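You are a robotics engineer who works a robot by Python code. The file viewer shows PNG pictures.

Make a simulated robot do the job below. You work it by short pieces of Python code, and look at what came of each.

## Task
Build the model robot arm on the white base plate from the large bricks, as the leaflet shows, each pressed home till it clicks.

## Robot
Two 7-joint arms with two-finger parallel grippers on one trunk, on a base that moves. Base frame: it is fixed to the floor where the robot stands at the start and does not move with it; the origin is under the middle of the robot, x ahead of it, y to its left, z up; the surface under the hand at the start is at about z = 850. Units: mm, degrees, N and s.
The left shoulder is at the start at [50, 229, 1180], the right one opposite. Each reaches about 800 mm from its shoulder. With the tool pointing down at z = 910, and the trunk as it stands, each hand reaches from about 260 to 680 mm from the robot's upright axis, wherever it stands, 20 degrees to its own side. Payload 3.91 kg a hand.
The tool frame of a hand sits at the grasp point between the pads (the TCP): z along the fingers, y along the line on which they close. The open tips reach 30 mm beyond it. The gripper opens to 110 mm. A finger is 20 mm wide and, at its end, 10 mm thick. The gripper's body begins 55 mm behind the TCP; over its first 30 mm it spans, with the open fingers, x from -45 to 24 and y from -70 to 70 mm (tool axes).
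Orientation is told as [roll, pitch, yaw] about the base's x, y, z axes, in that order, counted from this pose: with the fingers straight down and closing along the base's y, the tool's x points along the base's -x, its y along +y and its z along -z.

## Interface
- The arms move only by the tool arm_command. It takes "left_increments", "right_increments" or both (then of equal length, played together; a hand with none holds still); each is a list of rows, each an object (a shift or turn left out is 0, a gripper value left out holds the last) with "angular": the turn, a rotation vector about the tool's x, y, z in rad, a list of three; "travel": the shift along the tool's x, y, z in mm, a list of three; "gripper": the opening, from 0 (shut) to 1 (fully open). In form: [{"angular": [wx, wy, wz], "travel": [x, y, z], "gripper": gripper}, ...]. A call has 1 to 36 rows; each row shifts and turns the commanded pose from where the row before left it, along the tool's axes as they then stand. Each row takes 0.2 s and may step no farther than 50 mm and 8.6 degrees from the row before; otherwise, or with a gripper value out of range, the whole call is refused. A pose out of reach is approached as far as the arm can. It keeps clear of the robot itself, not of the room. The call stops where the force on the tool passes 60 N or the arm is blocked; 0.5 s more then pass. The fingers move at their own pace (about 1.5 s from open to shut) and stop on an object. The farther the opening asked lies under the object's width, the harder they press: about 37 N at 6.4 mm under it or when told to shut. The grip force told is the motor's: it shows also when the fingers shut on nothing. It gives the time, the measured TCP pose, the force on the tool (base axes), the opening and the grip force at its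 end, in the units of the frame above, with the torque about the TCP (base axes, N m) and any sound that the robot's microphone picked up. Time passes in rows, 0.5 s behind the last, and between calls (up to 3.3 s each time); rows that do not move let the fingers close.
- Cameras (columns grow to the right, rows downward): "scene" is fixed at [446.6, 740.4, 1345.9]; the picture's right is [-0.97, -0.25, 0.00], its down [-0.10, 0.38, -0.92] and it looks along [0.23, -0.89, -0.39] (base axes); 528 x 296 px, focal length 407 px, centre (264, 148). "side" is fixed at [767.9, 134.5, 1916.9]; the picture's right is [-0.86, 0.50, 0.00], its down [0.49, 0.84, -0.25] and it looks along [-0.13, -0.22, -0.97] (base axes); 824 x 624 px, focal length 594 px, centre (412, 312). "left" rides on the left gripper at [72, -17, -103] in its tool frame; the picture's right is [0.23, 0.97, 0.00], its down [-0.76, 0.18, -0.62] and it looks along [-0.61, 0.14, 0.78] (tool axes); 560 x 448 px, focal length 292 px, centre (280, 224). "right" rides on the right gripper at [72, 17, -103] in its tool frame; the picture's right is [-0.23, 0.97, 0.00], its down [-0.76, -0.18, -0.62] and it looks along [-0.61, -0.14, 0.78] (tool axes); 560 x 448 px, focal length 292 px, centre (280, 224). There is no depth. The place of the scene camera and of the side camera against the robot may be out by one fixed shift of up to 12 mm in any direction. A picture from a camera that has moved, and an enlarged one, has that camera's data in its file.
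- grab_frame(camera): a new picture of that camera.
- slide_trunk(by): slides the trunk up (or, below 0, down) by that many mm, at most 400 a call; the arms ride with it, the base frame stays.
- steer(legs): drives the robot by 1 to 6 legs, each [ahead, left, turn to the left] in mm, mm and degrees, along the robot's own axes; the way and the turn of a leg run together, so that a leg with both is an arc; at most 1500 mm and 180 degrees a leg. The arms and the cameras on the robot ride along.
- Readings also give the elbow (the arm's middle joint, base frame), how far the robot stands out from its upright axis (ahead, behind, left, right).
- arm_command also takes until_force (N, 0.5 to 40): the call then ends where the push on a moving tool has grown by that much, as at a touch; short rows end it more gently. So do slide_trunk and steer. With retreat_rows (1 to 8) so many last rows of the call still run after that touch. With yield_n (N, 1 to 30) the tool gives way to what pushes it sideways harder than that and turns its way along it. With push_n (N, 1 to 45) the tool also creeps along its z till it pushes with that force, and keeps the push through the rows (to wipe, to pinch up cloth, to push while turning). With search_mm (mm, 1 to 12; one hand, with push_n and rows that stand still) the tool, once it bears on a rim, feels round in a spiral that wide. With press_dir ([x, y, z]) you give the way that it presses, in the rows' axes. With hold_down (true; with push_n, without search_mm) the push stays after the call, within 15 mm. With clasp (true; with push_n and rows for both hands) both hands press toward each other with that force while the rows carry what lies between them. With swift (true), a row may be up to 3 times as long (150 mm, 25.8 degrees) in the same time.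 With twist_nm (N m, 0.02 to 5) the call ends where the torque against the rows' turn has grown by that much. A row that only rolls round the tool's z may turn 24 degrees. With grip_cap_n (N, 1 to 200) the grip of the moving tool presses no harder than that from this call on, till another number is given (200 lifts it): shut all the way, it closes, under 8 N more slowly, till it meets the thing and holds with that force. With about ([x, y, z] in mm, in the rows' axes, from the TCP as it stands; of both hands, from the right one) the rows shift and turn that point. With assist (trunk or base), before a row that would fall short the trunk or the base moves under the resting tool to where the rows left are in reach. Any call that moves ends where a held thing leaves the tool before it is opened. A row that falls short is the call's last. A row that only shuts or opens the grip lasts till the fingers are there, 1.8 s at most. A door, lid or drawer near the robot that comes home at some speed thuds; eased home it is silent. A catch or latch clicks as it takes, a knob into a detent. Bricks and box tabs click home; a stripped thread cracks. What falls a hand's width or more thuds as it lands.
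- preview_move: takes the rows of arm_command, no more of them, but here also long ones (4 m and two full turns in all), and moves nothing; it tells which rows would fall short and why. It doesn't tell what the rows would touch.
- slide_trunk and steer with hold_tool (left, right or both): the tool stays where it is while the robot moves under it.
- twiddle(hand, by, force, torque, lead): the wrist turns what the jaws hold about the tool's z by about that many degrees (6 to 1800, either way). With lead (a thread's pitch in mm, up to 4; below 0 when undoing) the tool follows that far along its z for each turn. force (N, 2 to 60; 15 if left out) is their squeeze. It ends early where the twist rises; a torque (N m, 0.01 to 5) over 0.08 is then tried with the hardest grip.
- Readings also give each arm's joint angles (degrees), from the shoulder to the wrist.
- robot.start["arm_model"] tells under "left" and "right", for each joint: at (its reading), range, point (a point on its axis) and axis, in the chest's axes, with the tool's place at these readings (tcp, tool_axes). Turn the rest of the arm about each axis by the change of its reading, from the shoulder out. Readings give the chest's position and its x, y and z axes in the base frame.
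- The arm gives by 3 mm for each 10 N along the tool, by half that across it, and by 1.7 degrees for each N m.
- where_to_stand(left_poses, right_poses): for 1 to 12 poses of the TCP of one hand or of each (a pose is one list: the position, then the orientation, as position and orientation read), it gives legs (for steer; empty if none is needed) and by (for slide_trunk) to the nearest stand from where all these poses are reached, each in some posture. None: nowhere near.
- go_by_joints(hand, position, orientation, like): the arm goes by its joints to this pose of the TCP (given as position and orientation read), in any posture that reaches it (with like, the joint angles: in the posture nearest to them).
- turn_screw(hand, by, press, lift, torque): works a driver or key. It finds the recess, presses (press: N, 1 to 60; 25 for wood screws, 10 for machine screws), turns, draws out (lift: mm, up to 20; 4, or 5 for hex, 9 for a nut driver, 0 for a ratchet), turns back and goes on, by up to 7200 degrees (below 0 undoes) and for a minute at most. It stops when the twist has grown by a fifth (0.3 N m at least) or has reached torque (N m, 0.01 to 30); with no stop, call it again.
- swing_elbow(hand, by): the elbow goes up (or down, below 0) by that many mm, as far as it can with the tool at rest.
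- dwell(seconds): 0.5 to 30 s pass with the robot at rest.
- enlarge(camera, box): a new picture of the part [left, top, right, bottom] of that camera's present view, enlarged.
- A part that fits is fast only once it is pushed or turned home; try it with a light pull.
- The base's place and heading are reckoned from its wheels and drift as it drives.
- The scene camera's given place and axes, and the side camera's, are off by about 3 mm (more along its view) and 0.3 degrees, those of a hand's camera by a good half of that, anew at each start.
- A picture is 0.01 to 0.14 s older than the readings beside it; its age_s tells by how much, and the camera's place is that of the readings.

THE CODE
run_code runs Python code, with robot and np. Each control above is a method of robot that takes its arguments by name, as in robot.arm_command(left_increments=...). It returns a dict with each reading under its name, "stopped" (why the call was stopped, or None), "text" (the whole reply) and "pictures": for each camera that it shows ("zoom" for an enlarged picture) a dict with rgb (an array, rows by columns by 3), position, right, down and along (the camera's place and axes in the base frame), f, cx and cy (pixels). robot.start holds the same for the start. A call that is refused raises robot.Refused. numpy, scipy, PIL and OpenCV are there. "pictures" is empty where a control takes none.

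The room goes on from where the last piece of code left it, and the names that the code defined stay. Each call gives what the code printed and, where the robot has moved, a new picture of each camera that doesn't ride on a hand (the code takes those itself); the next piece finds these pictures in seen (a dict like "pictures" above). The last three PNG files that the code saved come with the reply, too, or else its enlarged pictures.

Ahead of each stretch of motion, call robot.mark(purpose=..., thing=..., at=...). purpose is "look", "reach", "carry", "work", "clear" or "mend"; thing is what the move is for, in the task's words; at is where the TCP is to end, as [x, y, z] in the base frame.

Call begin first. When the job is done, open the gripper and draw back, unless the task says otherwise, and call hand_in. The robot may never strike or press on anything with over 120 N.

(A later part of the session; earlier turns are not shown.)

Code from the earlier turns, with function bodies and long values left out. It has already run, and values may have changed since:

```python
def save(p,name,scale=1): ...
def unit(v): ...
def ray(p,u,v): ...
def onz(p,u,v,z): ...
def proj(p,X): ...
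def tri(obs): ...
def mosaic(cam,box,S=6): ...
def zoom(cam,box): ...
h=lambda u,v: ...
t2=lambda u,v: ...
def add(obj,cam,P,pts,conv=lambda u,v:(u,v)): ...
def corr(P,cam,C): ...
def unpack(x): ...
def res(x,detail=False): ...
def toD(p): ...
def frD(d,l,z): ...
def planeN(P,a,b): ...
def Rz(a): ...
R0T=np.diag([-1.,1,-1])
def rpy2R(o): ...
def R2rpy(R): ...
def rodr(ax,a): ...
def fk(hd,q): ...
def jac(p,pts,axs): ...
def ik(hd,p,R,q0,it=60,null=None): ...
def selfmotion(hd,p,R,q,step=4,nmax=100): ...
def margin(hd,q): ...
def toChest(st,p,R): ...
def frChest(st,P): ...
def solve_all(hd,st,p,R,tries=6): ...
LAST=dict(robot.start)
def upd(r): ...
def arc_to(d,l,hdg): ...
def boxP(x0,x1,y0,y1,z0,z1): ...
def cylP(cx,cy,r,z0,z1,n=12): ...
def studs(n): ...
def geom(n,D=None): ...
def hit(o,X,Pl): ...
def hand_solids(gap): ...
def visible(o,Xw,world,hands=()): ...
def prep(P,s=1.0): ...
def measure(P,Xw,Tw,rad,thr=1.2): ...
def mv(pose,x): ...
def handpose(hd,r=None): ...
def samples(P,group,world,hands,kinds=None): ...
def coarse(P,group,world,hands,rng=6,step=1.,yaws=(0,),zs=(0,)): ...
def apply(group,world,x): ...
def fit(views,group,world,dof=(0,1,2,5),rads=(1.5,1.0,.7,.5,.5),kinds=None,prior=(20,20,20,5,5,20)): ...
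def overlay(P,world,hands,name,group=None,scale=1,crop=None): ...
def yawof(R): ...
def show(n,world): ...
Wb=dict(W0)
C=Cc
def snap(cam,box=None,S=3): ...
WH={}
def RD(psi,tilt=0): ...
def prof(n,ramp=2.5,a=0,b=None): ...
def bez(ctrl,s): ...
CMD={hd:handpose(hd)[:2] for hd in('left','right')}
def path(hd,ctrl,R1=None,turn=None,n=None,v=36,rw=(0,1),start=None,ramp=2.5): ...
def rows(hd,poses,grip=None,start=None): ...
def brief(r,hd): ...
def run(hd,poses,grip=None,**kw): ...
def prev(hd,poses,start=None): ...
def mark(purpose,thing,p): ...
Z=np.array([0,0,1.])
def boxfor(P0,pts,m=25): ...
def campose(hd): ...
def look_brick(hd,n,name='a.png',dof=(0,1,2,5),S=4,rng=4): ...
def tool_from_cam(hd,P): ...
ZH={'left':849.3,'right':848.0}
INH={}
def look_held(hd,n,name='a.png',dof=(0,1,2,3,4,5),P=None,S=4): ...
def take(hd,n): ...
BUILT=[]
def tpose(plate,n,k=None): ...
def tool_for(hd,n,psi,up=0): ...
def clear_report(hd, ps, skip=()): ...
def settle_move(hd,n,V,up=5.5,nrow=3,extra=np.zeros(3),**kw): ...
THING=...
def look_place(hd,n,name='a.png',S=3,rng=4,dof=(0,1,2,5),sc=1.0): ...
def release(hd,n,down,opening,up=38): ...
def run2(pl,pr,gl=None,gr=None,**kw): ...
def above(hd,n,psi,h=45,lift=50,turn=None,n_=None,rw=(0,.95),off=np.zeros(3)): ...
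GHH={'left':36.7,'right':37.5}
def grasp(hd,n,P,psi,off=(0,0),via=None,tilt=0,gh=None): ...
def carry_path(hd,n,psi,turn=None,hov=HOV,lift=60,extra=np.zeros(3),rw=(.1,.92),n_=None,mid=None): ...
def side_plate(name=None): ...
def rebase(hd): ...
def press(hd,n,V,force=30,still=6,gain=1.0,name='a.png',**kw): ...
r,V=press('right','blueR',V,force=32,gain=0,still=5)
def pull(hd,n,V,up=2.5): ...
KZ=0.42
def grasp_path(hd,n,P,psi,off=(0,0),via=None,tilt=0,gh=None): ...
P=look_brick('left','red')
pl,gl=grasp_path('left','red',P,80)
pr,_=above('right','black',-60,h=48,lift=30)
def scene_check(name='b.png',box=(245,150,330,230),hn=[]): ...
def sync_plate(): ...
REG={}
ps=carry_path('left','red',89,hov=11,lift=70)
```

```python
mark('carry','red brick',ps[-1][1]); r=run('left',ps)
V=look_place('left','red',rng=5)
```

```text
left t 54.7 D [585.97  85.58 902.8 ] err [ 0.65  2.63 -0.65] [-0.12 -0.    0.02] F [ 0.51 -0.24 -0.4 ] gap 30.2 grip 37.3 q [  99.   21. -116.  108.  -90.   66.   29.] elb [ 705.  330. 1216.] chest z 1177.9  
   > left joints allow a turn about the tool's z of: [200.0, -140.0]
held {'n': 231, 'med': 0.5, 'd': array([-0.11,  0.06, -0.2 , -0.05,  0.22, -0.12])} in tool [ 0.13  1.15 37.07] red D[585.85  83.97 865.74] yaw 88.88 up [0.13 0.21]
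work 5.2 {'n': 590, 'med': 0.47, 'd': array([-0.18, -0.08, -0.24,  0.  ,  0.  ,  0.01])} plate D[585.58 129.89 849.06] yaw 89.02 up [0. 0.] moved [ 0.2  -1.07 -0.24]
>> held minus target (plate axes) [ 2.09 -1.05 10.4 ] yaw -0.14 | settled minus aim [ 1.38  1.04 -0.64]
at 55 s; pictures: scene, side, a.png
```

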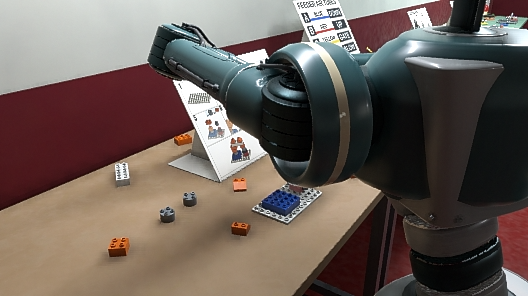

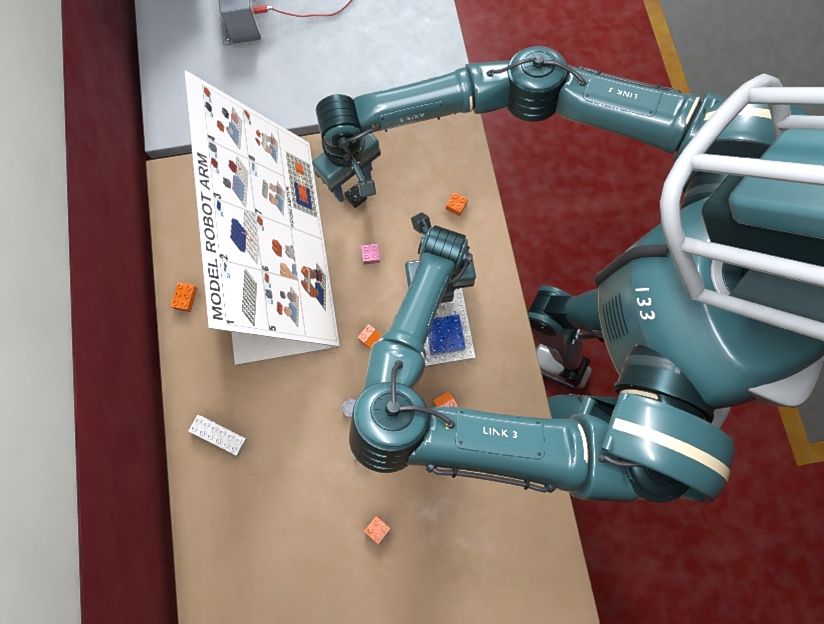

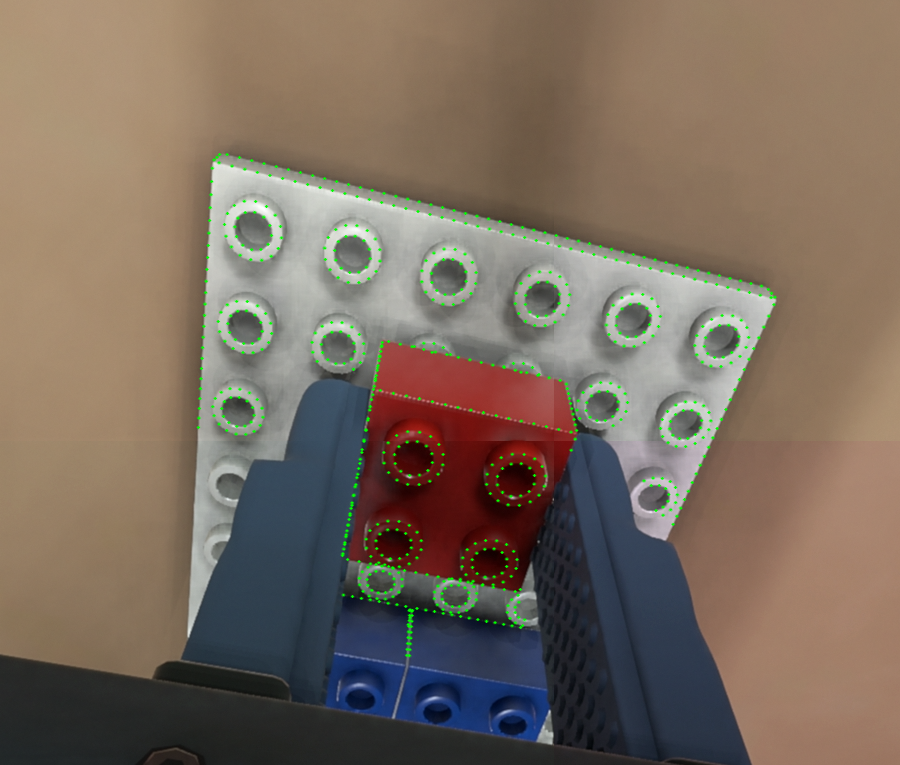

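```python
def seat(hd,n,V,force=25,up=6.0,**kw):
    mark('carry',THING[n],CMD[hd][1]-Z*5)
    settle_move(hd,n,V,up=up); V=look_place(hd,n,rng=2,name=None)
    e=(V[1][n][1]-tpose(V[1]['plate'],n)[1])
    if np.linalg.norm(e[:2])>2: print('too far off; not pressed'); return None,V
    r,V=press(hd,n,V,force=force,**kw)
    if 'click' in r['text']: V=pull(hd,n,V)
    return r,V
r,V=seat('left','red',V)
```

```text
left t 55.5 D [585.61  83.96 898.3 ] err [ 1.36  3.08 -0.75] [-0.23 -0.1  -0.12] F [ 0.03  0.22 -0.1 ] gap 30.2 grip 37.2 q [  98.   20. -116.  108.  -90.   66.   29.] elb [ 706.  330. 1211.] chest z 1177.9  
   > left joints allow a turn about the tool's z of: [200.0, -140.0]
held {'n': 231, 'med': 0.6, 'd': array([ 0.02,  0.01, -0.05, -0.02,  0.  ,  0.01])} in tool [ 0.11  1.14 37.12] red D[584.74  82.17 860.74] yaw 88.83 up [0.05 0.26]
work 5.0 {'n': 531, 'med': 0.39, 'd': array([ 0.42,  0.06, -0.15,  0.  ,  0.  ,  0.01])} plate D[585.95 130.09 848.91] yaw 89.03 up [0. 0.] moved [ 0.37  0.2  -0.15]
>> held minus target (plate axes) [0.08 0.4  5.55] yaw -0.2 | settled minus aim [ 1.3   1.31 -1.18]
left t 57.1 D [585.26  81.7  896.  ] err [ 0.62  0.9  -3.05] [-0.12 -0.   -0.12] F [-0.87  2.98 24.6 ] gap 30.2 grip 36.9 q [  98.   20. -116.  107.  -90.   66.   29.] elb [ 705.  328. 1211.] chest z 1178.1  
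   > left joints allow a turn about the tool's z of: [200.0, -140.0]
moment [0.39, 0.04, -0.01]
held {'n': 230, 'med': 0.59, 'd': array([ 0.02,  0.06,  0.21,  0.55, -0.12,  0.04])} in tool [ 0.05  1.15 36.91] red D[585.21  82.42 860.98] yaw 88.76 up [ 0.15 -0.57]
work 4.5 {'n': 515, 'med': 0.45, 'd': array([ 0.29, -0.79,  1.71,  0.  ,  0.  , -0.02])} plate D[585.81 131.32 850.63] yaw 89.01 up [0. 0.] moved [-0.15  1.23  1.71]
>> held minus target (plate axes) [-0.9  -0.24  4.08] yaw -0.25 | settled minus aim [0. 0. 0.]
at 57 s; pictures: scene, side, a.png
```

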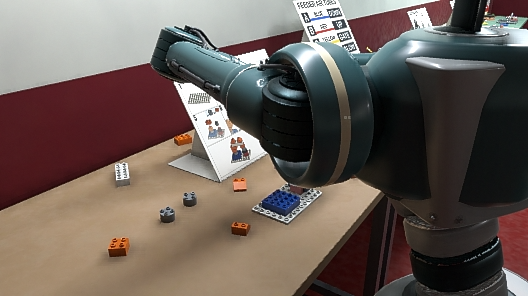

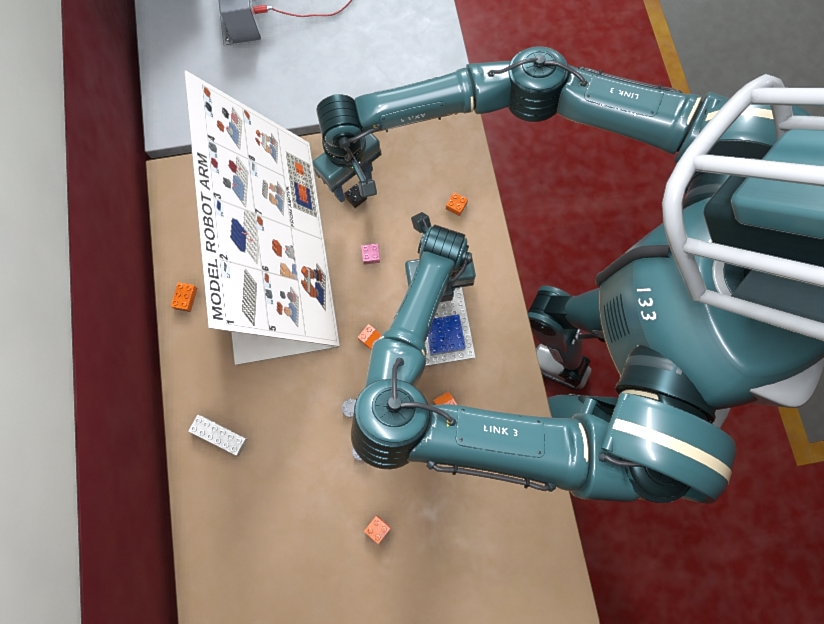

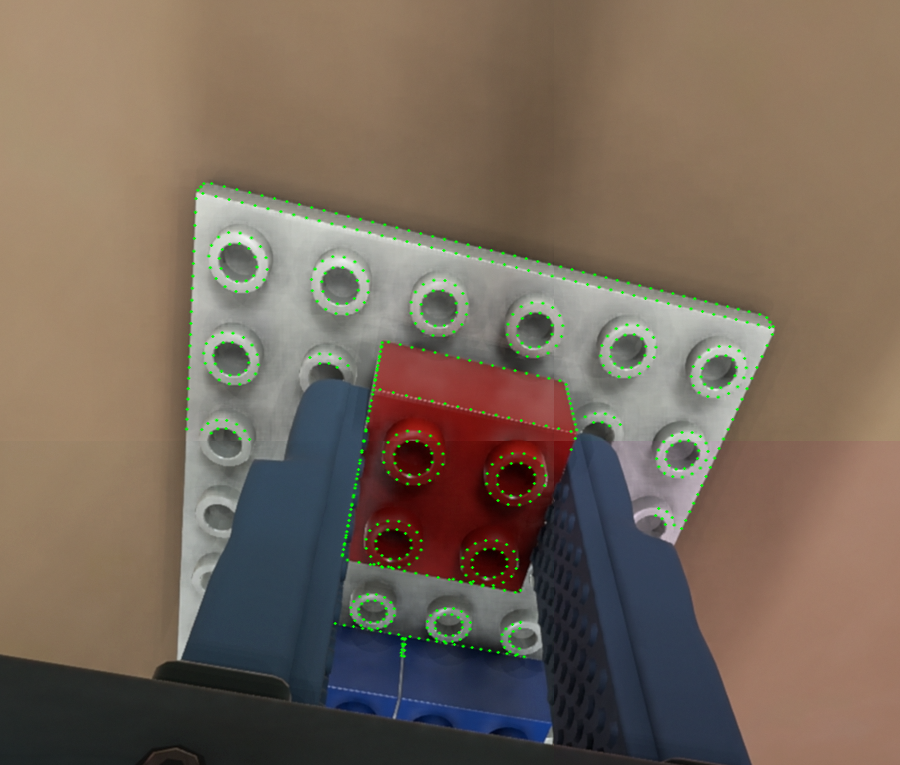

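```python
BIAS={'left':np.array([0.,0,0]),'right':np.array([0.,0,0])}
def nudge(hd,n,V,force=4,extra=np.zeros(3),pre=2):
    P,ww,(Rt,pt)=V; R,t=tpose(ww['plate'],n); Rh,th=ww[n]; F=np.array(LAST[hd+'_contact_force'])
    d=((t-th)+.15*F+extra)*[1,1,0]; R0_,p0=CMD[hd]; mark('work',THING[n],pt+(t-th))
    r=run(hd,[(R0_,p0)]*pre+[(R0_,p0+d*.5)]+[(R0_,p0+d)]*3,push_n=force); rebase(hd)
    V=look_place(hd,n,rng=2,name=None); CMD[hd]=(CMD[hd][0],CMD[hd][1]-Z*KZ*r[hd+'_contact_force'][2]); return r,V
r,V=nudge('left','red',V,extra=frD(0,.2,0))
```

```text
left t 58.5 D [585.33  83.86 895.7 ] err [-0.34  0.1   8.12] [-0.23 -0.2  -0.12] F [ 0.06 -1.04  2.5 ] gap 30.2 grip 37.2 q [  98.   20. -116.  108.  -90.   66.   29.] elb [ 703.  331. 1212.] chest z 1179.2  
   > left joints allow a turn about the tool's z of: [200.0, -140.0]
held {'n': 230, 'med': 0.62, 'd': array([ 0.01,  0.07, -0.14, -0.12,  0.05, -0.01])} in tool [-0.02  1.16 37.05] red D[584.66  82.37 858.83] yaw 88.91 up [ 0.14 -0.11]
work 4.1 {'n': 523, 'med': 0.45, 'd': array([ 0.61,  0.86, -1.29,  0.  ,  0.  , -0.16])} plate D[585.84 130.12 849.33] yaw 88.86 up [0. 0.] moved [ 0.03 -1.2  -1.29]
>> held minus target (plate axes) [0.24 0.22 3.22] yaw 0.05 | settled minus aim [0. 0. 0.]
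at 59 s; pictures: scene, side, 391_zoom.png, 392_zoom.png, 393_zoom.png
```

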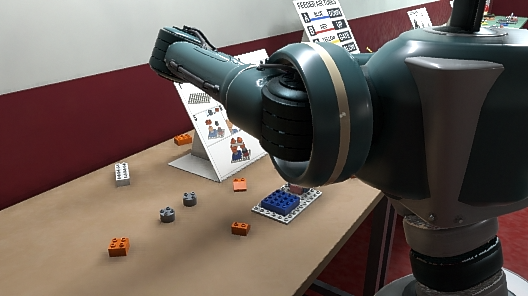

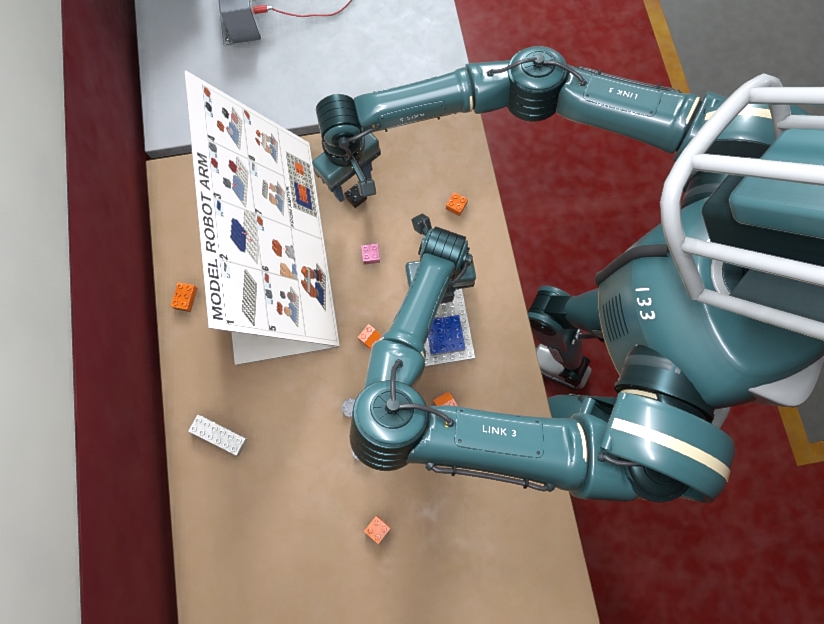

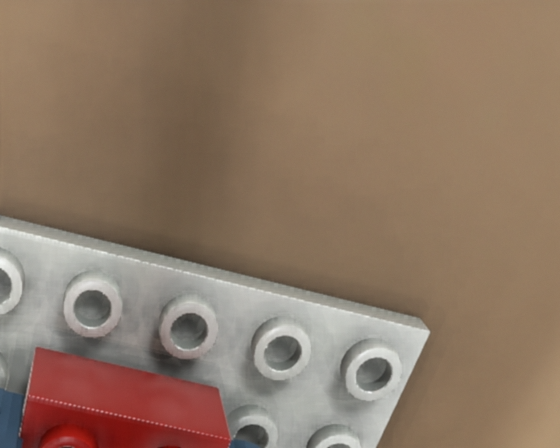

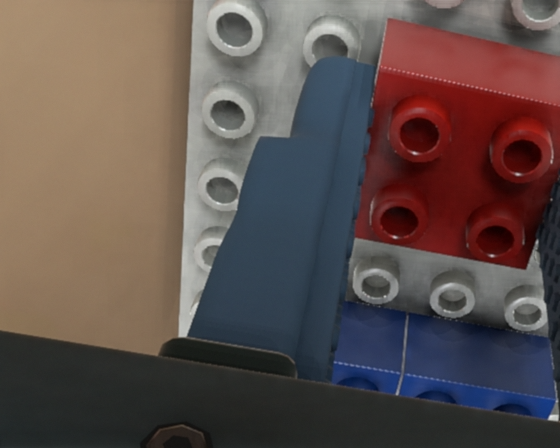

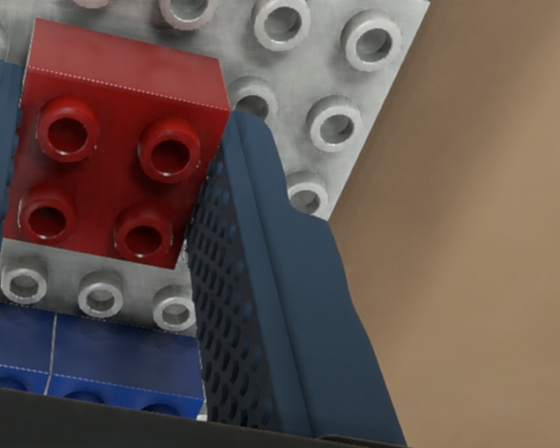

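```python
r,V=press('left','red',V,force=25,gain=0,still=5)
if 'click' in r['text']: V=pull('left','red',V)
```

```text
left t 59.9 D [585.19  84.23 890.9 ] err [-0.3   1.93 -3.94] [-0.53 -0.09 -0.12] F [ 0.98  5.79 24.2 ] gap 30.2 grip 37.1 q [  97.   20. -116.  108.  -91.   65.   29.] elb [ 704.  330. 1208.] chest z 1177.2  
   > left joints allow a turn about the tool's z of: [200.0, -140.0]
   > heard: click
moment [0.11, 0.15, 0.0]
held {'n': 229, 'med': 0.59, 'd': array([ 0.06,  0.03, -0.05, -0.02, -0.07, -0.02])} in tool [-0.07  1.12 37.1 ] red D[584.24  84.08 855.34] yaw 88.79 up [0.04 0.07]
work 5.1 {'n': 510, 'med': 0.45, 'd': array([ 0.2 , -0.25, -0.06,  0.  ,  0.  , -0.06])} plate D[585.42 131.83 849.27] yaw 88.79 up [0. 0.] moved [-0.42  1.71 -0.06]
>> held minus target (plate axes) [ 0.24  0.18 -0.21] yaw 0.0 | settled minus aim [0. 0. 0.]
left t 60.9 D [585.09  85.37 895.1 ] err [0.09 1.28 0.15] [-0.23 -0.2  -0.32] F [ 0.17 -0.47 -0.3 ] gap 30.2 grip 37.0 q [  98.   20. -116.  108.  -91.   66.   30.] elb [ 704.  330. 1206.] chest z 1177.9  
   > left joints allow a turn about the tool's z of: [200.0, -140.0]
held {'n': 230, 'med': 0.59, 'd': array([-0.03,  0.02, -0.03, -0.03,  0.08, -0.  ])} in tool [-0.08  1.16 37.13] red D[584.49  84.62 856.68] yaw 88.87 up [ 0.11 -0.08]
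work 4.4 {'n': 511, 'med': 0.43, 'd': array([ 0.4 , -0.6 ,  1.31,  0.  ,  0.  ,  0.06])} plate D[585.66 132.34 850.58] yaw 88.86 up [0. 0.] moved [0.24 0.51 1.31]
>> held minus target (plate axes) [ 0.27  0.21 -0.18] yaw 0.01 | settled minus aim [ 0.29  0.4  -1.14]
plate rose 1.3
at 61 s; pictures: scene, side, a.png
```

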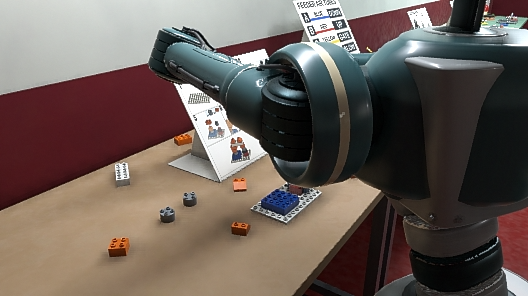

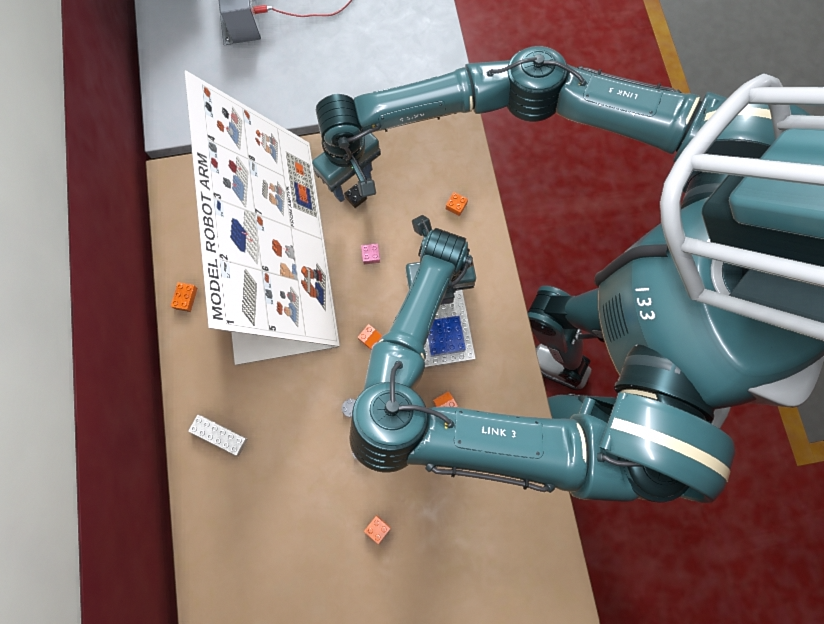

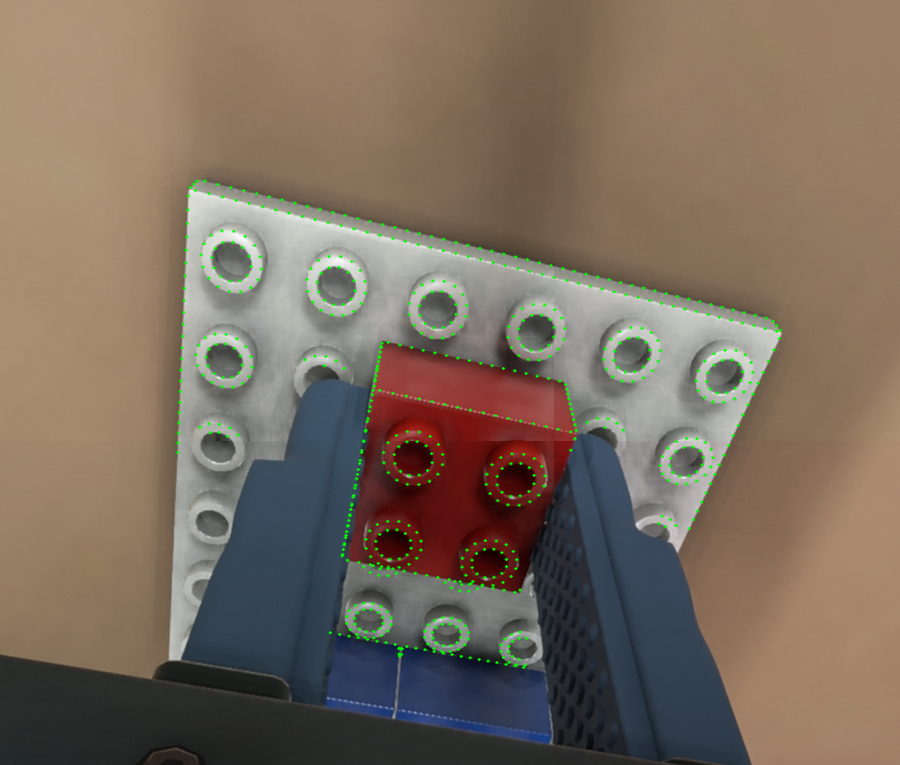

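```python
r=release('left','red',1.6,54)
rebase('left'); pl,psi=above('left','rnd1',48,lift=25); clear_report('left',pl)
mark('reach',THING['rnd1'],pl[-1][1]); r=run('left',pl)
P=look_brick('left','rnd1')
```

```text
left t 63.0 D [584.21  81.96 931.5 ] err [-0.79 -2.13  0.15] [-0.23 -0.2  -0.32] F [-0.21  0.88  0.3 ] gap 54.5 grip 0.1 q [ 101.   21. -113.  109.  -87.   69.   28.] elb [ 701.  338. 1224.] chest z 1178.0  
   > left joints allow a turn about the tool's z of: [200.0, -140.0]
rows 10 lowest clearance (18, 'blueL', 0) max step 32 5.0
left t 65.4 D [769.99 263.02 931.7 ] err [-2.28 -0.38  0.9 ] [-0.14 -0.15 -0.05] F [ 0.86 -0.32 -0.3 ] gap 54.5 grip 0.1 q [ 105.   60. -119.  107.  -87.   72.  -54.] elb [ 695.  539. 1210.] chest z 1176.7  
   > left joints allow a turn about the tool's z of: [110.0, -220.0]
4.3 {'n': 198, 'med': 0.37, 'd': array([-0.27,  0.2 ,  0.24,  0.  ,  0.  ,  0.11])} rnd1 D[772.63 261.62 848.73] yaw 137.41 up [0. 0.] moved [ 0.37 -1.79  0.24]
at 65 s; pictures: scene, side, a.png
```

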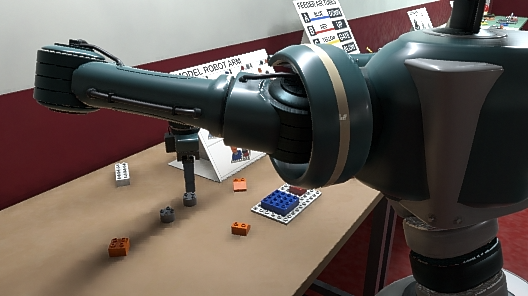

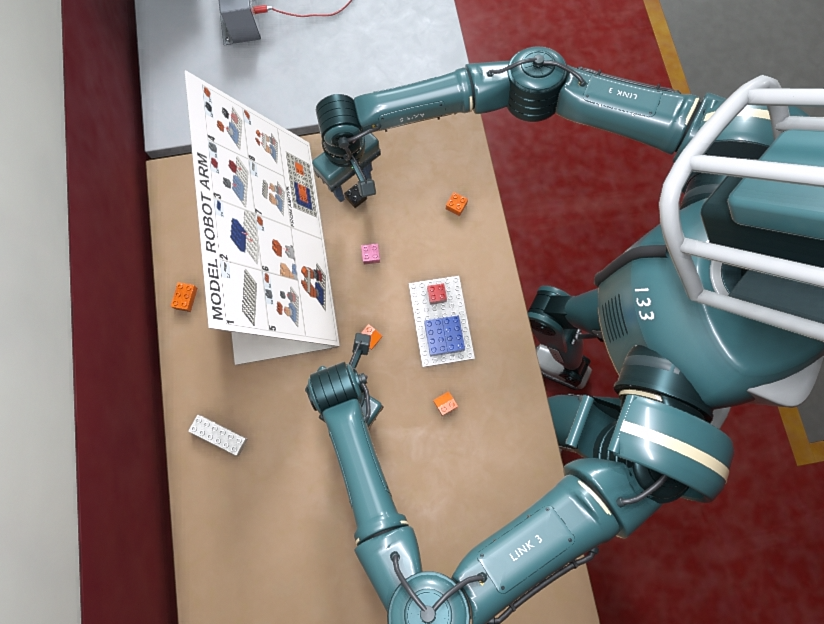

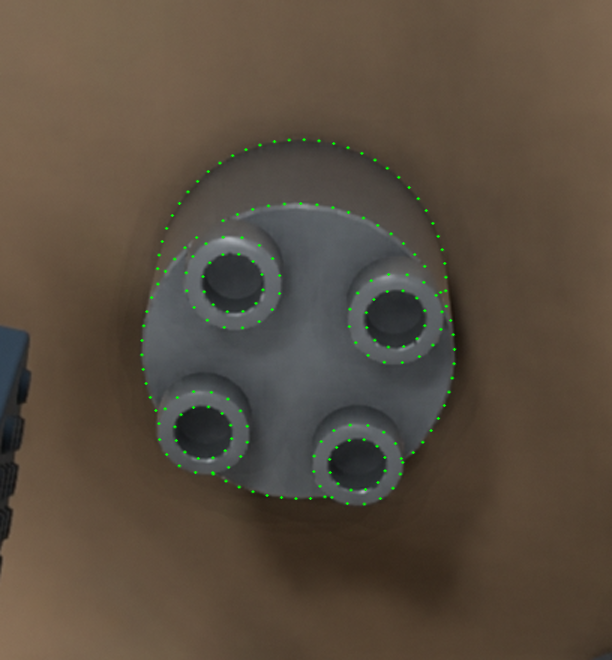

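```python
GHH['left']=37.2
pl,gl=grasp_path('left','rnd1',P,48); pl=pl[:-2]
mark('reach',THING['rnd1'],pl[-1][1]); r=run('left',pl,gl)
look_held('left','rnd1','b.png')
sync_plate(); rebase('left')
ps=carry_path('left','rnd1',89,hov=11,lift=30); clear_report('left',ps,['rnd1'])
mark('carry',THING['rnd1'],ps[-1][1]); r=run('left',ps)
V=look_place('left','rnd1',rng=5)
```

```text
left t 67.4 D [774.95 263.45 885.3 ] err [-0.97  0.96 -0.96] [-0.   -0.    0.17] F [0.04 0.76 0.6 ] gap 30.0 grip 37.0 q [  99.   58. -121.  103.  -90.   66.  -54.] elb [ 702.  529. 1199.] chest z 1179.1  
   > left joints allow a turn about the tool's z of: [110.0, -220.0]
held {'n': 189, 'med': 0.44, 'd': array([-0.05, -0.24,  0.53,  0.03,  0.09, -0.44])} in tool [ 2.37  0.98 36.66] rnd1 D[773.44 261.23 848.91] yaw 137.31 up [-0.09 -0.08]
side {'n': 2495, 'med': 0.48, 'd': array([-0.38,  0.09,  0.  ,  0.  ,  0.  , -0.26])} plate D[584.74 135.37 847.08] yaw 89.15 up [0. 0.]
plate shift [1.14 1.58 0.  ] -0.26
rows 9 lowest clearance (7, 'blueL', 8) max step 34 6.6
left t 69.8 D [587.27 169.83 924.1 ] err [-0.93  2.99  1.66] [-0.16 -0.03 -0.04] F [ 0.23 -0.34 -0.1 ] gap 29.9 grip 36.6 q [ 102.   36. -116.  126.  -93.   69.   31.] elb [ 719.  419. 1222.] chest z 1178.2  
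   > left joints allow a turn about the tool's z of: [200.0, -140.0]
held {'n': 187, 'med': 0.53, 'd': array([-0.14, -0.1 , -0.12, -0.36,  0.22,  0.1 ])} in tool [ 2.51  1.07 36.78] rnd1 D[586.56 166.73 886.8 ] yaw 178.75 up [0.05 0.44]
work 3.9 {'n': 921, 'med': 0.51, 'd': array([ 0.43, -0.39,  0.35,  0.  ,  0.  , -0.05])} plate D[587.07 132.32 849.65] yaw 88.70 up [0. 0.] moved [ 0.54 -0.22  0.35]
>> held minus target (plate axes) [ 2.39  1.29 11.68] yaw 0.05 | settled minus aim [-0.59  2.36  1.14]
at 70 s; pictures: scene, side, b.png, a.png
```

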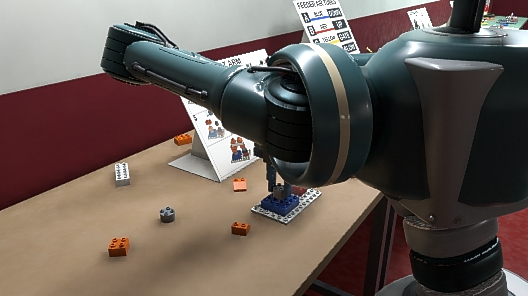

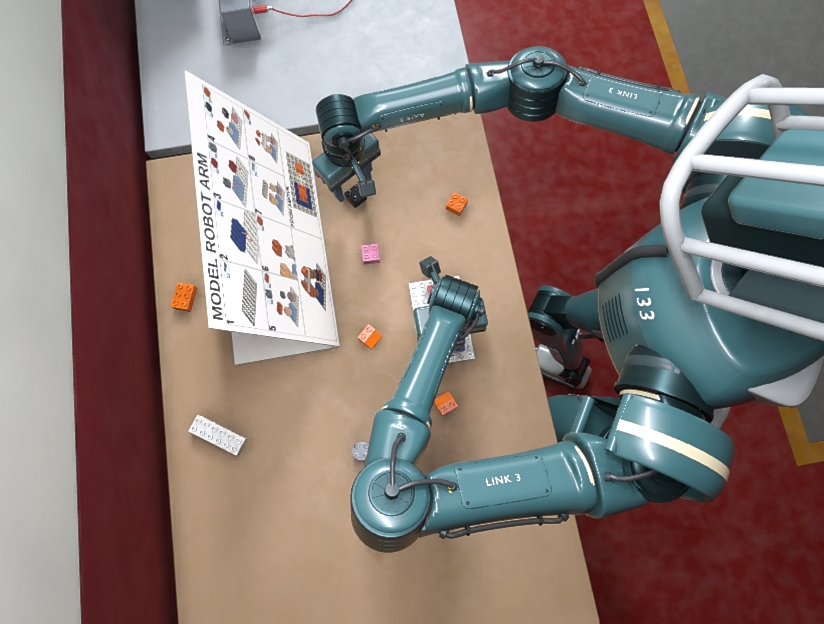

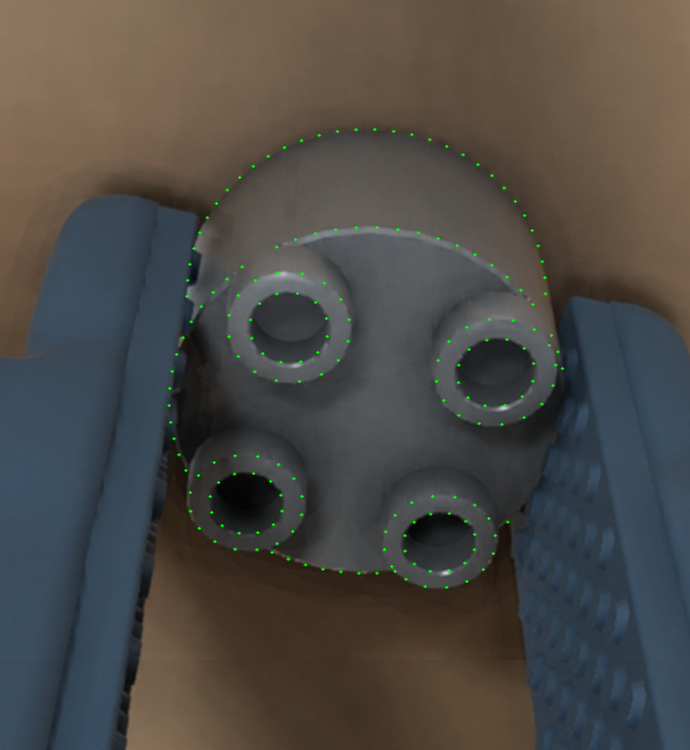

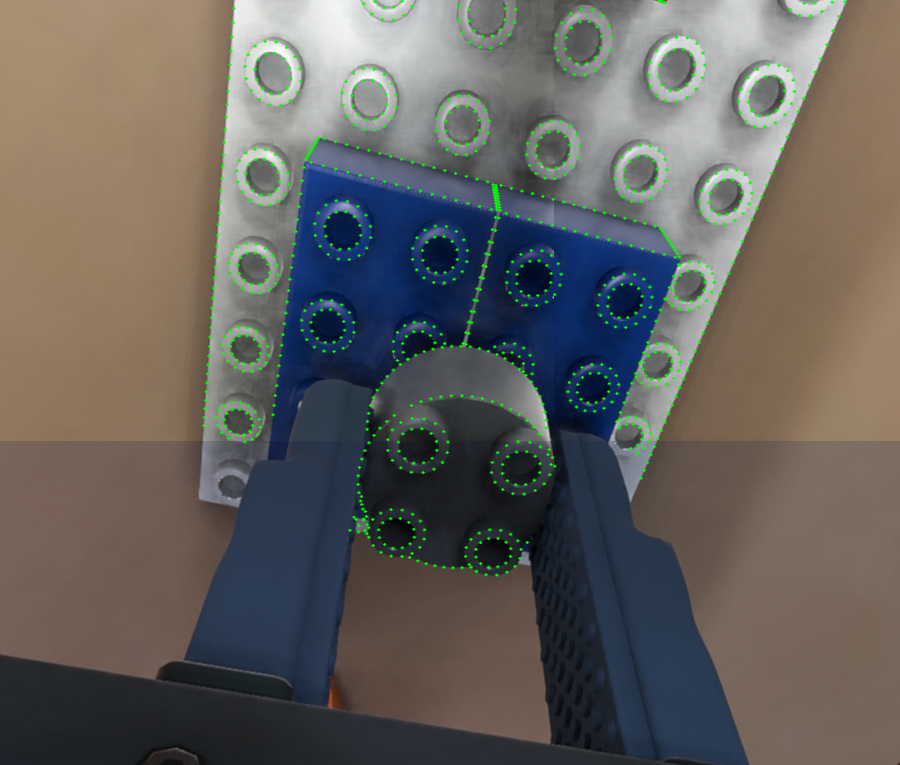

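```python
BIAS={'left':np.array([.22,.22,0]),'right':np.array([.25,.05,0])}
def offs(hd,n,V): ww=V[1]; return ww['plate'][0].T@(ww[n][1]-tpose(ww['plate'],n)[1])-BIAS[hd]
def touch(hd,n,V,force=4,still=3,name='a.png'):
    P,ww,(Rt,pt)=V; R,t=tpose(ww['plate'],n); Rh,th=ww[n]; e=offs(hd,n,V); d=-(ww['plate'][0]@e)*[1,1,0]
    dy=-((yawof(Rh)-yawof(R)+45)%90-45); R0_,p0=CMD[hd]; mark('carry',THING[n],pt+d-Z*(e[2]-3))
    p1=p0+d+(Rz(dy)@(pt-th)-(pt-th))
    r=run(hd,[(Rz(dy)@R0_,p1)]*(1+still),push_n=force); rebase(hd)
    V=look_place(hd,n,rng=3,name=name); CMD[hd]=(CMD[hd][0],CMD[hd][1]-Z*KZ*r[hd+'_contact_force'][2]); return r,V
def nudge(hd,n,V,force=4,pre=0):
    P,ww,(Rt,pt)=V; e=offs(hd,n,V); F=np.array(LAST[hd+'_contact_force'])
    d=(-(ww['plate'][0]@e)+.15*F)*[1,1,0]; R0_,p0=CMD[hd]; mark('work',THING[n],pt+d)
    r=run(hd,[(R0_,p0)]*pre+[(R0_,p0+d*.6)]+[(R0_,p0+d)]*2,push_n=force); rebase(hd)
    V=look_place(hd,n,rng=2); CMD[hd]=(CMD[hd][0],CMD[hd][1]-Z*KZ*r[hd+'_contact_force'][2]); return r,V
def seat(hd,n,V,force=25,dopull=True):
    r,V=touch(hd,n,V); e=offs(hd,n,V)
    if np.abs(e[:2]).max()>.55 and np.abs(e[:2]).max()<2.5: r,V=nudge(hd,n,V); e=offs(hd,n,V)
    if np.abs(e[:2]).max()>.55: print('NOT PRESSED',e); return r,V
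    r,V=press(hd,n,V,force=force,gain=0,still=5)
    if 'click' not in r['text']: print('NO CLICK')
    elif dopull: V=pull(hd,n,V)
    return r,V
r,V=seat('left','rnd1',V)
```

```text
left t 70.8 D [588.77 167.18 919.7 ] err [-0.46  2.54 -2.74] [-0.16 -0.03  0.01] F [-0.03  0.09  0.  ] gap 30.0 grip 37.0 q [ 102.   36. -117.  125.  -94.   68.   31.] elb [ 716.  415. 1221.] chest z 1178.2  
   > left joints allow a turn about the tool's z of: [200.0, -140.0]
held {'n': 184, 'med': 0.51, 'd': array([ 0.09,  0.02, -0.15, -0.  ,  0.07,  0.05])} in tool [ 2.45  0.99 36.93] rnd1 D[588.6  164.53 881.1 ] yaw 178.85 up [0.1  0.59]
work 4.7 {'n': 940, 'med': 0.57, 'd': array([-0.07,  0.07, -0.84,  0.  ,  0.  ,  0.01])} plate D[586.98 132.36 848.81] yaw 88.72 up [0. 0.] moved [-0.09  0.04 -0.84]
>> held minus target (plate axes) [ 0.19 -0.89  6.81] yaw 0.13 | settled minus aim [0. 0. 0.]
left t 71.7 D [587.2  166.51 915.5 ] err [-1.23 -0.59 -2.53] [-0.16 -0.03  0.01] F [0.21 0.29 2.  ] gap 30.0 grip 36.8 q [ 101.   36. -117.  125.  -95.   68.   32.] elb [ 720.  408. 1218.] chest z 1178.3  
   > left joints allow a turn about the tool's z of: [200.0, -140.0]
held {'n': 185, 'med': 0.51, 'd': array([ 0.05,  0.03,  0.16,  0.26, -0.04,  0.08])} in tool [ 2.41  0.95 36.77] rnd1 D[587.96 164.45 876.9 ] yaw 178.88 up [-0.02  0.34]
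work 4.0 {'n': 956, 'med': 0.53, 'd': array([ 0.39, -0.03, -0.82,  0.  ,  0.  ,  0.05])} plate D[587.36 132.47 847.98] yaw 88.76 up [0. 0.] moved [ 0.38  0.11 -0.82]
>> held minus target (plate axes) [-0.01  0.09  3.44] yaw 0.12 | settled minus aim [0. 0. 0.]
left t 73.1 D [587.48 167.78 912.2 ] err [-1.29  0.86 -0.62] [-0.27 -0.43  0.01] F [ 0.92  4.49 23.1 ] gap 30.0 grip 37.3 q [ 100.   36. -117.  124.  -95.   68.   32.] elb [ 719.  412. 1218.] chest z 1177.9  
   > left joints allow a turn about the tool's z of: [200.0, -140.0]
   > heard: click
moment [0.15, -0.04, 0.01]
held {'n': 183, 'med': 0.49, 'd': array([ 0.01, -0.01,  0.25,  0.26, -0.09, -0.1 ])} in tool [ 2.42  0.94 36.51] rnd1 D[586.74 164.16 874.7 ] yaw 178.71 up [-0.1  0. ]
work 3.9 {'n': 953, 'med': 0.55, 'd': array([-0.32,  0.28,  0.8 ,  0.  ,  0.  , -0.06])} plate D[586.02 132.28 848.79] yaw 88.70 up [0. 0.] moved [-1.34 -0.2   0.8 ]
>> held minus target (plate axes) [-0.11  0.01  0.44] yaw 0.01 | settled minus aim [0. 0. 0.]
left t 74.1 D [586.78 166.78 916.  ] err [-0.7   0.18  2.28] [-0.06 -0.13  0.01] F [-0.73 -0.05 -0.3 ] gap 30.0 grip 37.5 q [ 101.   36. -117.  125.  -94.   68.   31.] elb [ 717.  412. 1213.] chest z 1176.9  
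   > left joints allow a turn about the tool's z of: [200.0, -140.0]
held {'n': 183, 'med': 0.47, 'd': array([-0.  ,  0.  , -0.02,  0.01,  0.03,  0.02])} in tool [ 2.42  0.94 36.53] rnd1 D[587.82 163.81 878.01] yaw 178.90 up [ 0.05 -0.07]
work 3.6 {'n': 951, 'med': 0.51, 'd': array([-0.01, -0.73,  3.28,  0.  ,  0.  ,  0.17])} plate D[587.2  131.93 852.07] yaw 88.87 up [0. 0.] moved [ 1.18 -0.35  3.28]
>> held minus target (plate axes) [-0.11  0.02  0.46] yaw 0.03 | settled minus aim [ 1.15 -0.4   0.83]
plate rose 3.3
at 74 s; pictures: scene, side, a.png
```

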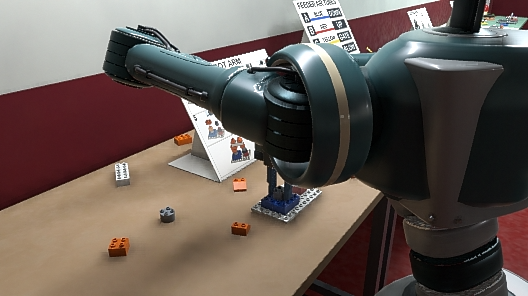

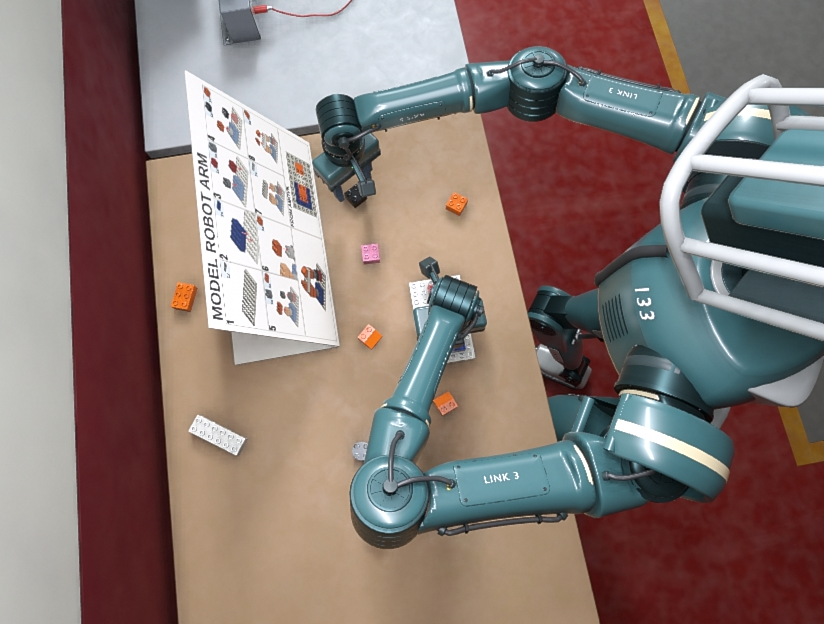

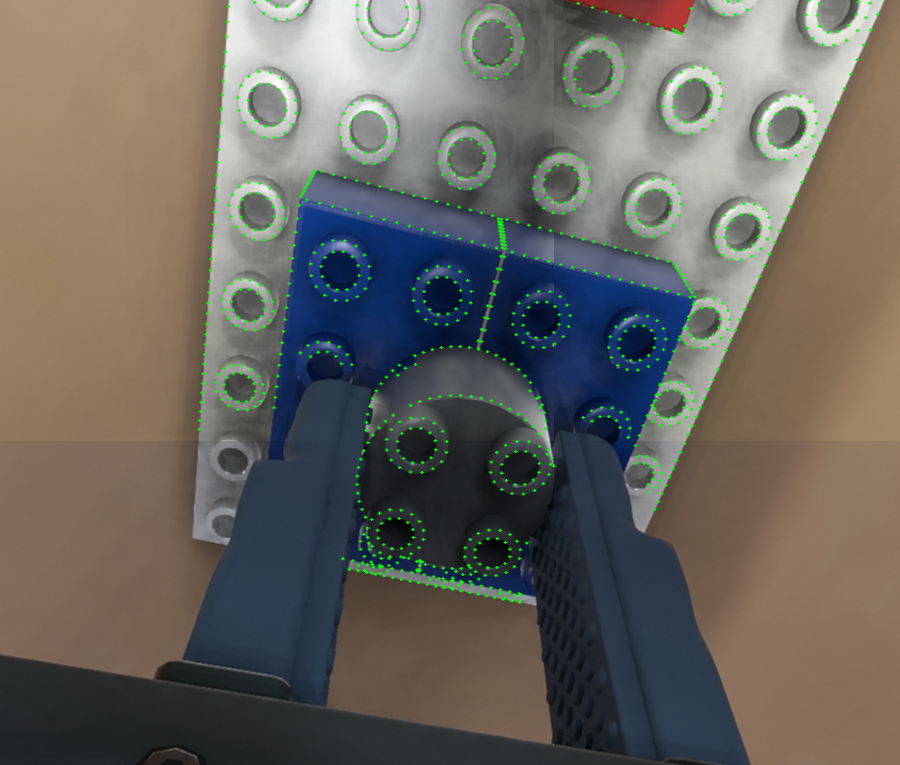

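```python
def touch(hd,n,V,force=4,still=2,name='a.png'):
    P,ww,(Rt,pt)=V; R,t=tpose(ww['plate'],n); Rh,th=ww[n]; e=offs(hd,n,V); d=-(ww['plate'][0]@e)*[1,1,0]
    dy=-((yawof(Rh)-yawof(R)+45)%90-45); R0_,p0=CMD[hd]; mark('carry',THING[n],pt+d-Z*(e[2]-3))
    p1=p0+d+(Rz(dy)@(pt-th)-(pt-th)); dz=max(0,e[2]-7.0); R1=Rz(dy)@R0_
    r=run(hd,[(R1,p1-Z*dz*.4),(R1,p1-Z*dz)]+[(R1,p1-Z*dz)]*still,push_n=force); rebase(hd)
    V=look_place(hd,n,rng=3,name=name); CMD[hd]=(CMD[hd][0],CMD[hd][1]-Z*KZ*r[hd+'_contact_force'][2]); return r,V
r=release('left','rnd1',3.0,54)
P=look_brick('right','black')
pr,gr=grasp_path('right','black',P,-60)
rebase('left'); pl,_=above('left','rnd2',80,lift=25); clear_report('left',pl)
mark('reach','black brick',pr[-1][1]); r=run2(pl,pr[:-1],None,gr)
look_held('right','black','b.png')
```

```text
left t 76.3 D [586.62 168.1  949.7 ] err [-0.86  1.51  0.98] [-0.16 -0.13  0.01] F [ 0.57 -0.11  0.1 ] gap 53.9 grip 0.0 q [ 104.   37. -113.  126.  -89.   72.   30.] elb [ 714.  424. 1234.] chest z 1177.0  
   > left joints allow a turn about the tool's z of: [200.0, -140.0]
4.5 {'n': 242, 'med': 0.51, 'd': array([0.13, 0.52, 0.4 , 0.  , 0.  , 0.01])} black D[ 703.71 -139.56  846.63] yaw 120.44 up [0. 0.] moved [-0.65 -0.75  0.4 ]
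rows 10 lowest clearance (16, 'rnd1', 0) max step 31 1.1
left t 78.7 D [767.29 339.85 929.8 ] err [ 1.37  0.55 -1.  ] [-0.   0.   0.2] F [ 0.28  0.1  -0.8 ] gap 53.9 grip 0.1 q [ 109.   74. -122.  113.  -91.   75.  -28.] elb [ 657.  608. 1198.] chest z 1175.4  
   > left joints allow a turn about the tool's z of: [140.0, -200.0]
   > right joints allow a turn about the tool's z of: [290.0, -50.0]
right t 78.7 D [ 705.42 -141.96  886.8 ] err [ 1.14 -0.16 -0.87] [0.04 0.14 0.16] F [ 0.68  0.46 -0.1 ] gap 30.5 grip 37.1 q [  79.    2.  -87.   36.  -98.   83. -121.] elb [ 406. -121. 1117.] chest z 1175.4  
   > left joints allow a turn about the tool's z of: [140.0, -200.0]
   > right joints allow a turn about the tool's z of: [290.0, -50.0]
held {'n': 193, 'med': 0.37, 'd': array([ 0.19, -0.18, -0.07, -0.11, -0.22, -0.05])} in tool [ 0.28  0.24 40.07] black D[ 704.14 -139.12  846.45] yaw 120.60 up [-0.1  -0.05]
at 79 s; pictures: scene, side, a.png, b.png
```

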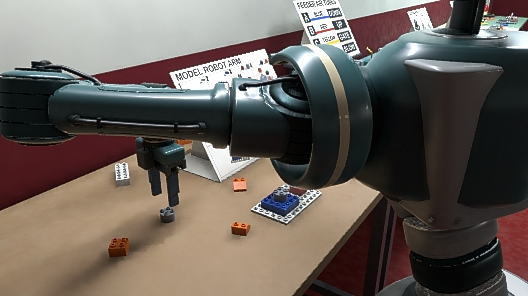

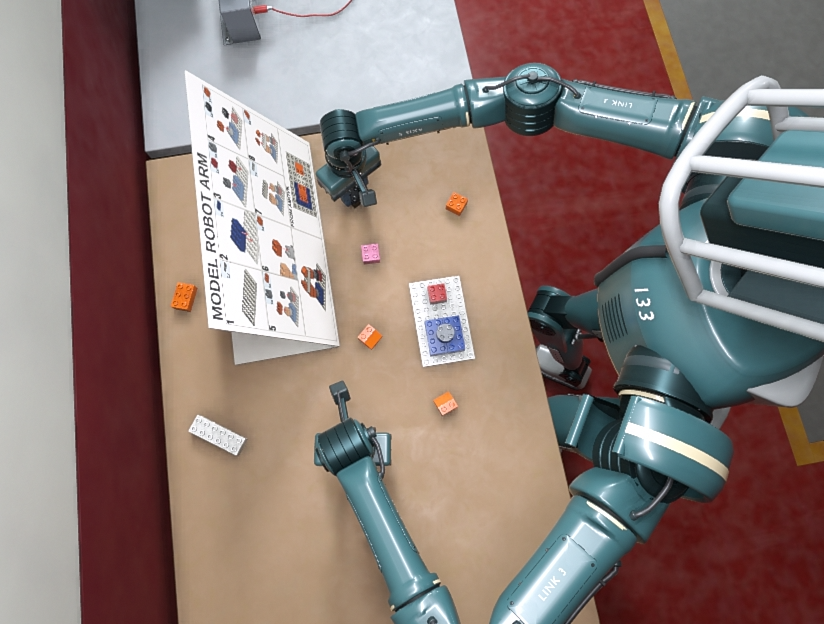

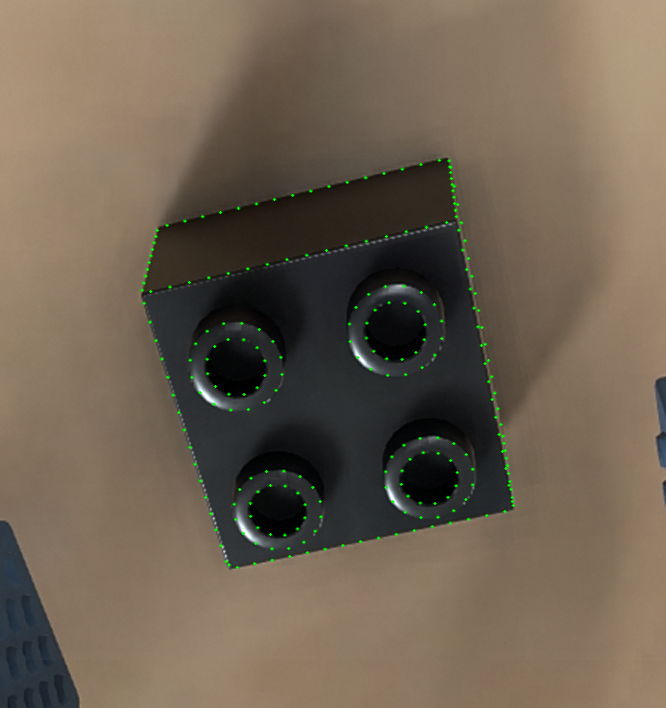

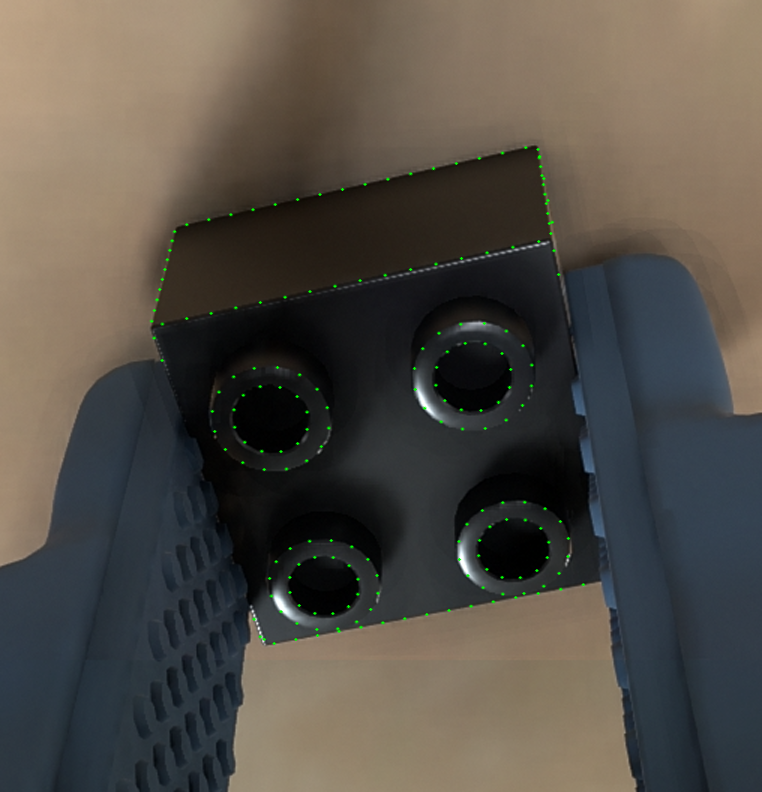

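```python
sync_plate(); rebase('right')
ps=carry_path('right','black',-1,hov=12,lift=30); clear_report('right',ps,['black'])
mark('carry',THING['black'],ps[-1][1]); r=run('right',ps)
V=look_place('right','black',rng=5)
```

```text
side {'n': 2549, 'med': 0.48, 'd': array([-0.35,  0.18,  0.  ,  0.  ,  0.  ,  0.03])} plate D[584.35 135.42 847.08] yaw 89.19 up [0. 0.]
plate shift [-0.39  0.05  0.  ] 0.03
rows 11 lowest clearance (11, 'red', 10) max step 31 7.3
right t 81.3 D [587.33  82.46 925.5 ] err [-0.52 -2.53  1.15] [ 0.19 -0.15 -0.33] F [-0.77  0.36  0.3 ] gap 30.5 grip 37.1 q [  81.    8.  -91.   95.  -99.   88. -125.] elb [ 391. -147. 1127.] chest z 1175.4  
   > right joints allow a turn about the tool's z of: [310.0, -40.0]
held {'n': 206, 'med': 0.54, 'd': array([-0.17,  0.41,  0.49,  0.65, -0.14,  0.4 ])} in tool [ 0.59  0.56 39.59] black D[585.6   82.13 885.62] yaw 179.01 up [ 0.14 -0.62]
work 4.6 {'n': 1075, 'med': 0.61, 'd': array([0.38, 0.31, 0.02, 0.  , 0.  , 0.01])} plate D[587.76 133.17 846.82] yaw 88.84 up [0. 0.] moved [-0.68  0.08  0.02]
>> held minus target (plate axes) [-3.07  1.13 13.32] yaw 0.17 | settled minus aim [-1.55 -3.27  0.86]
at 81 s; pictures: scene, side, a.png
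```

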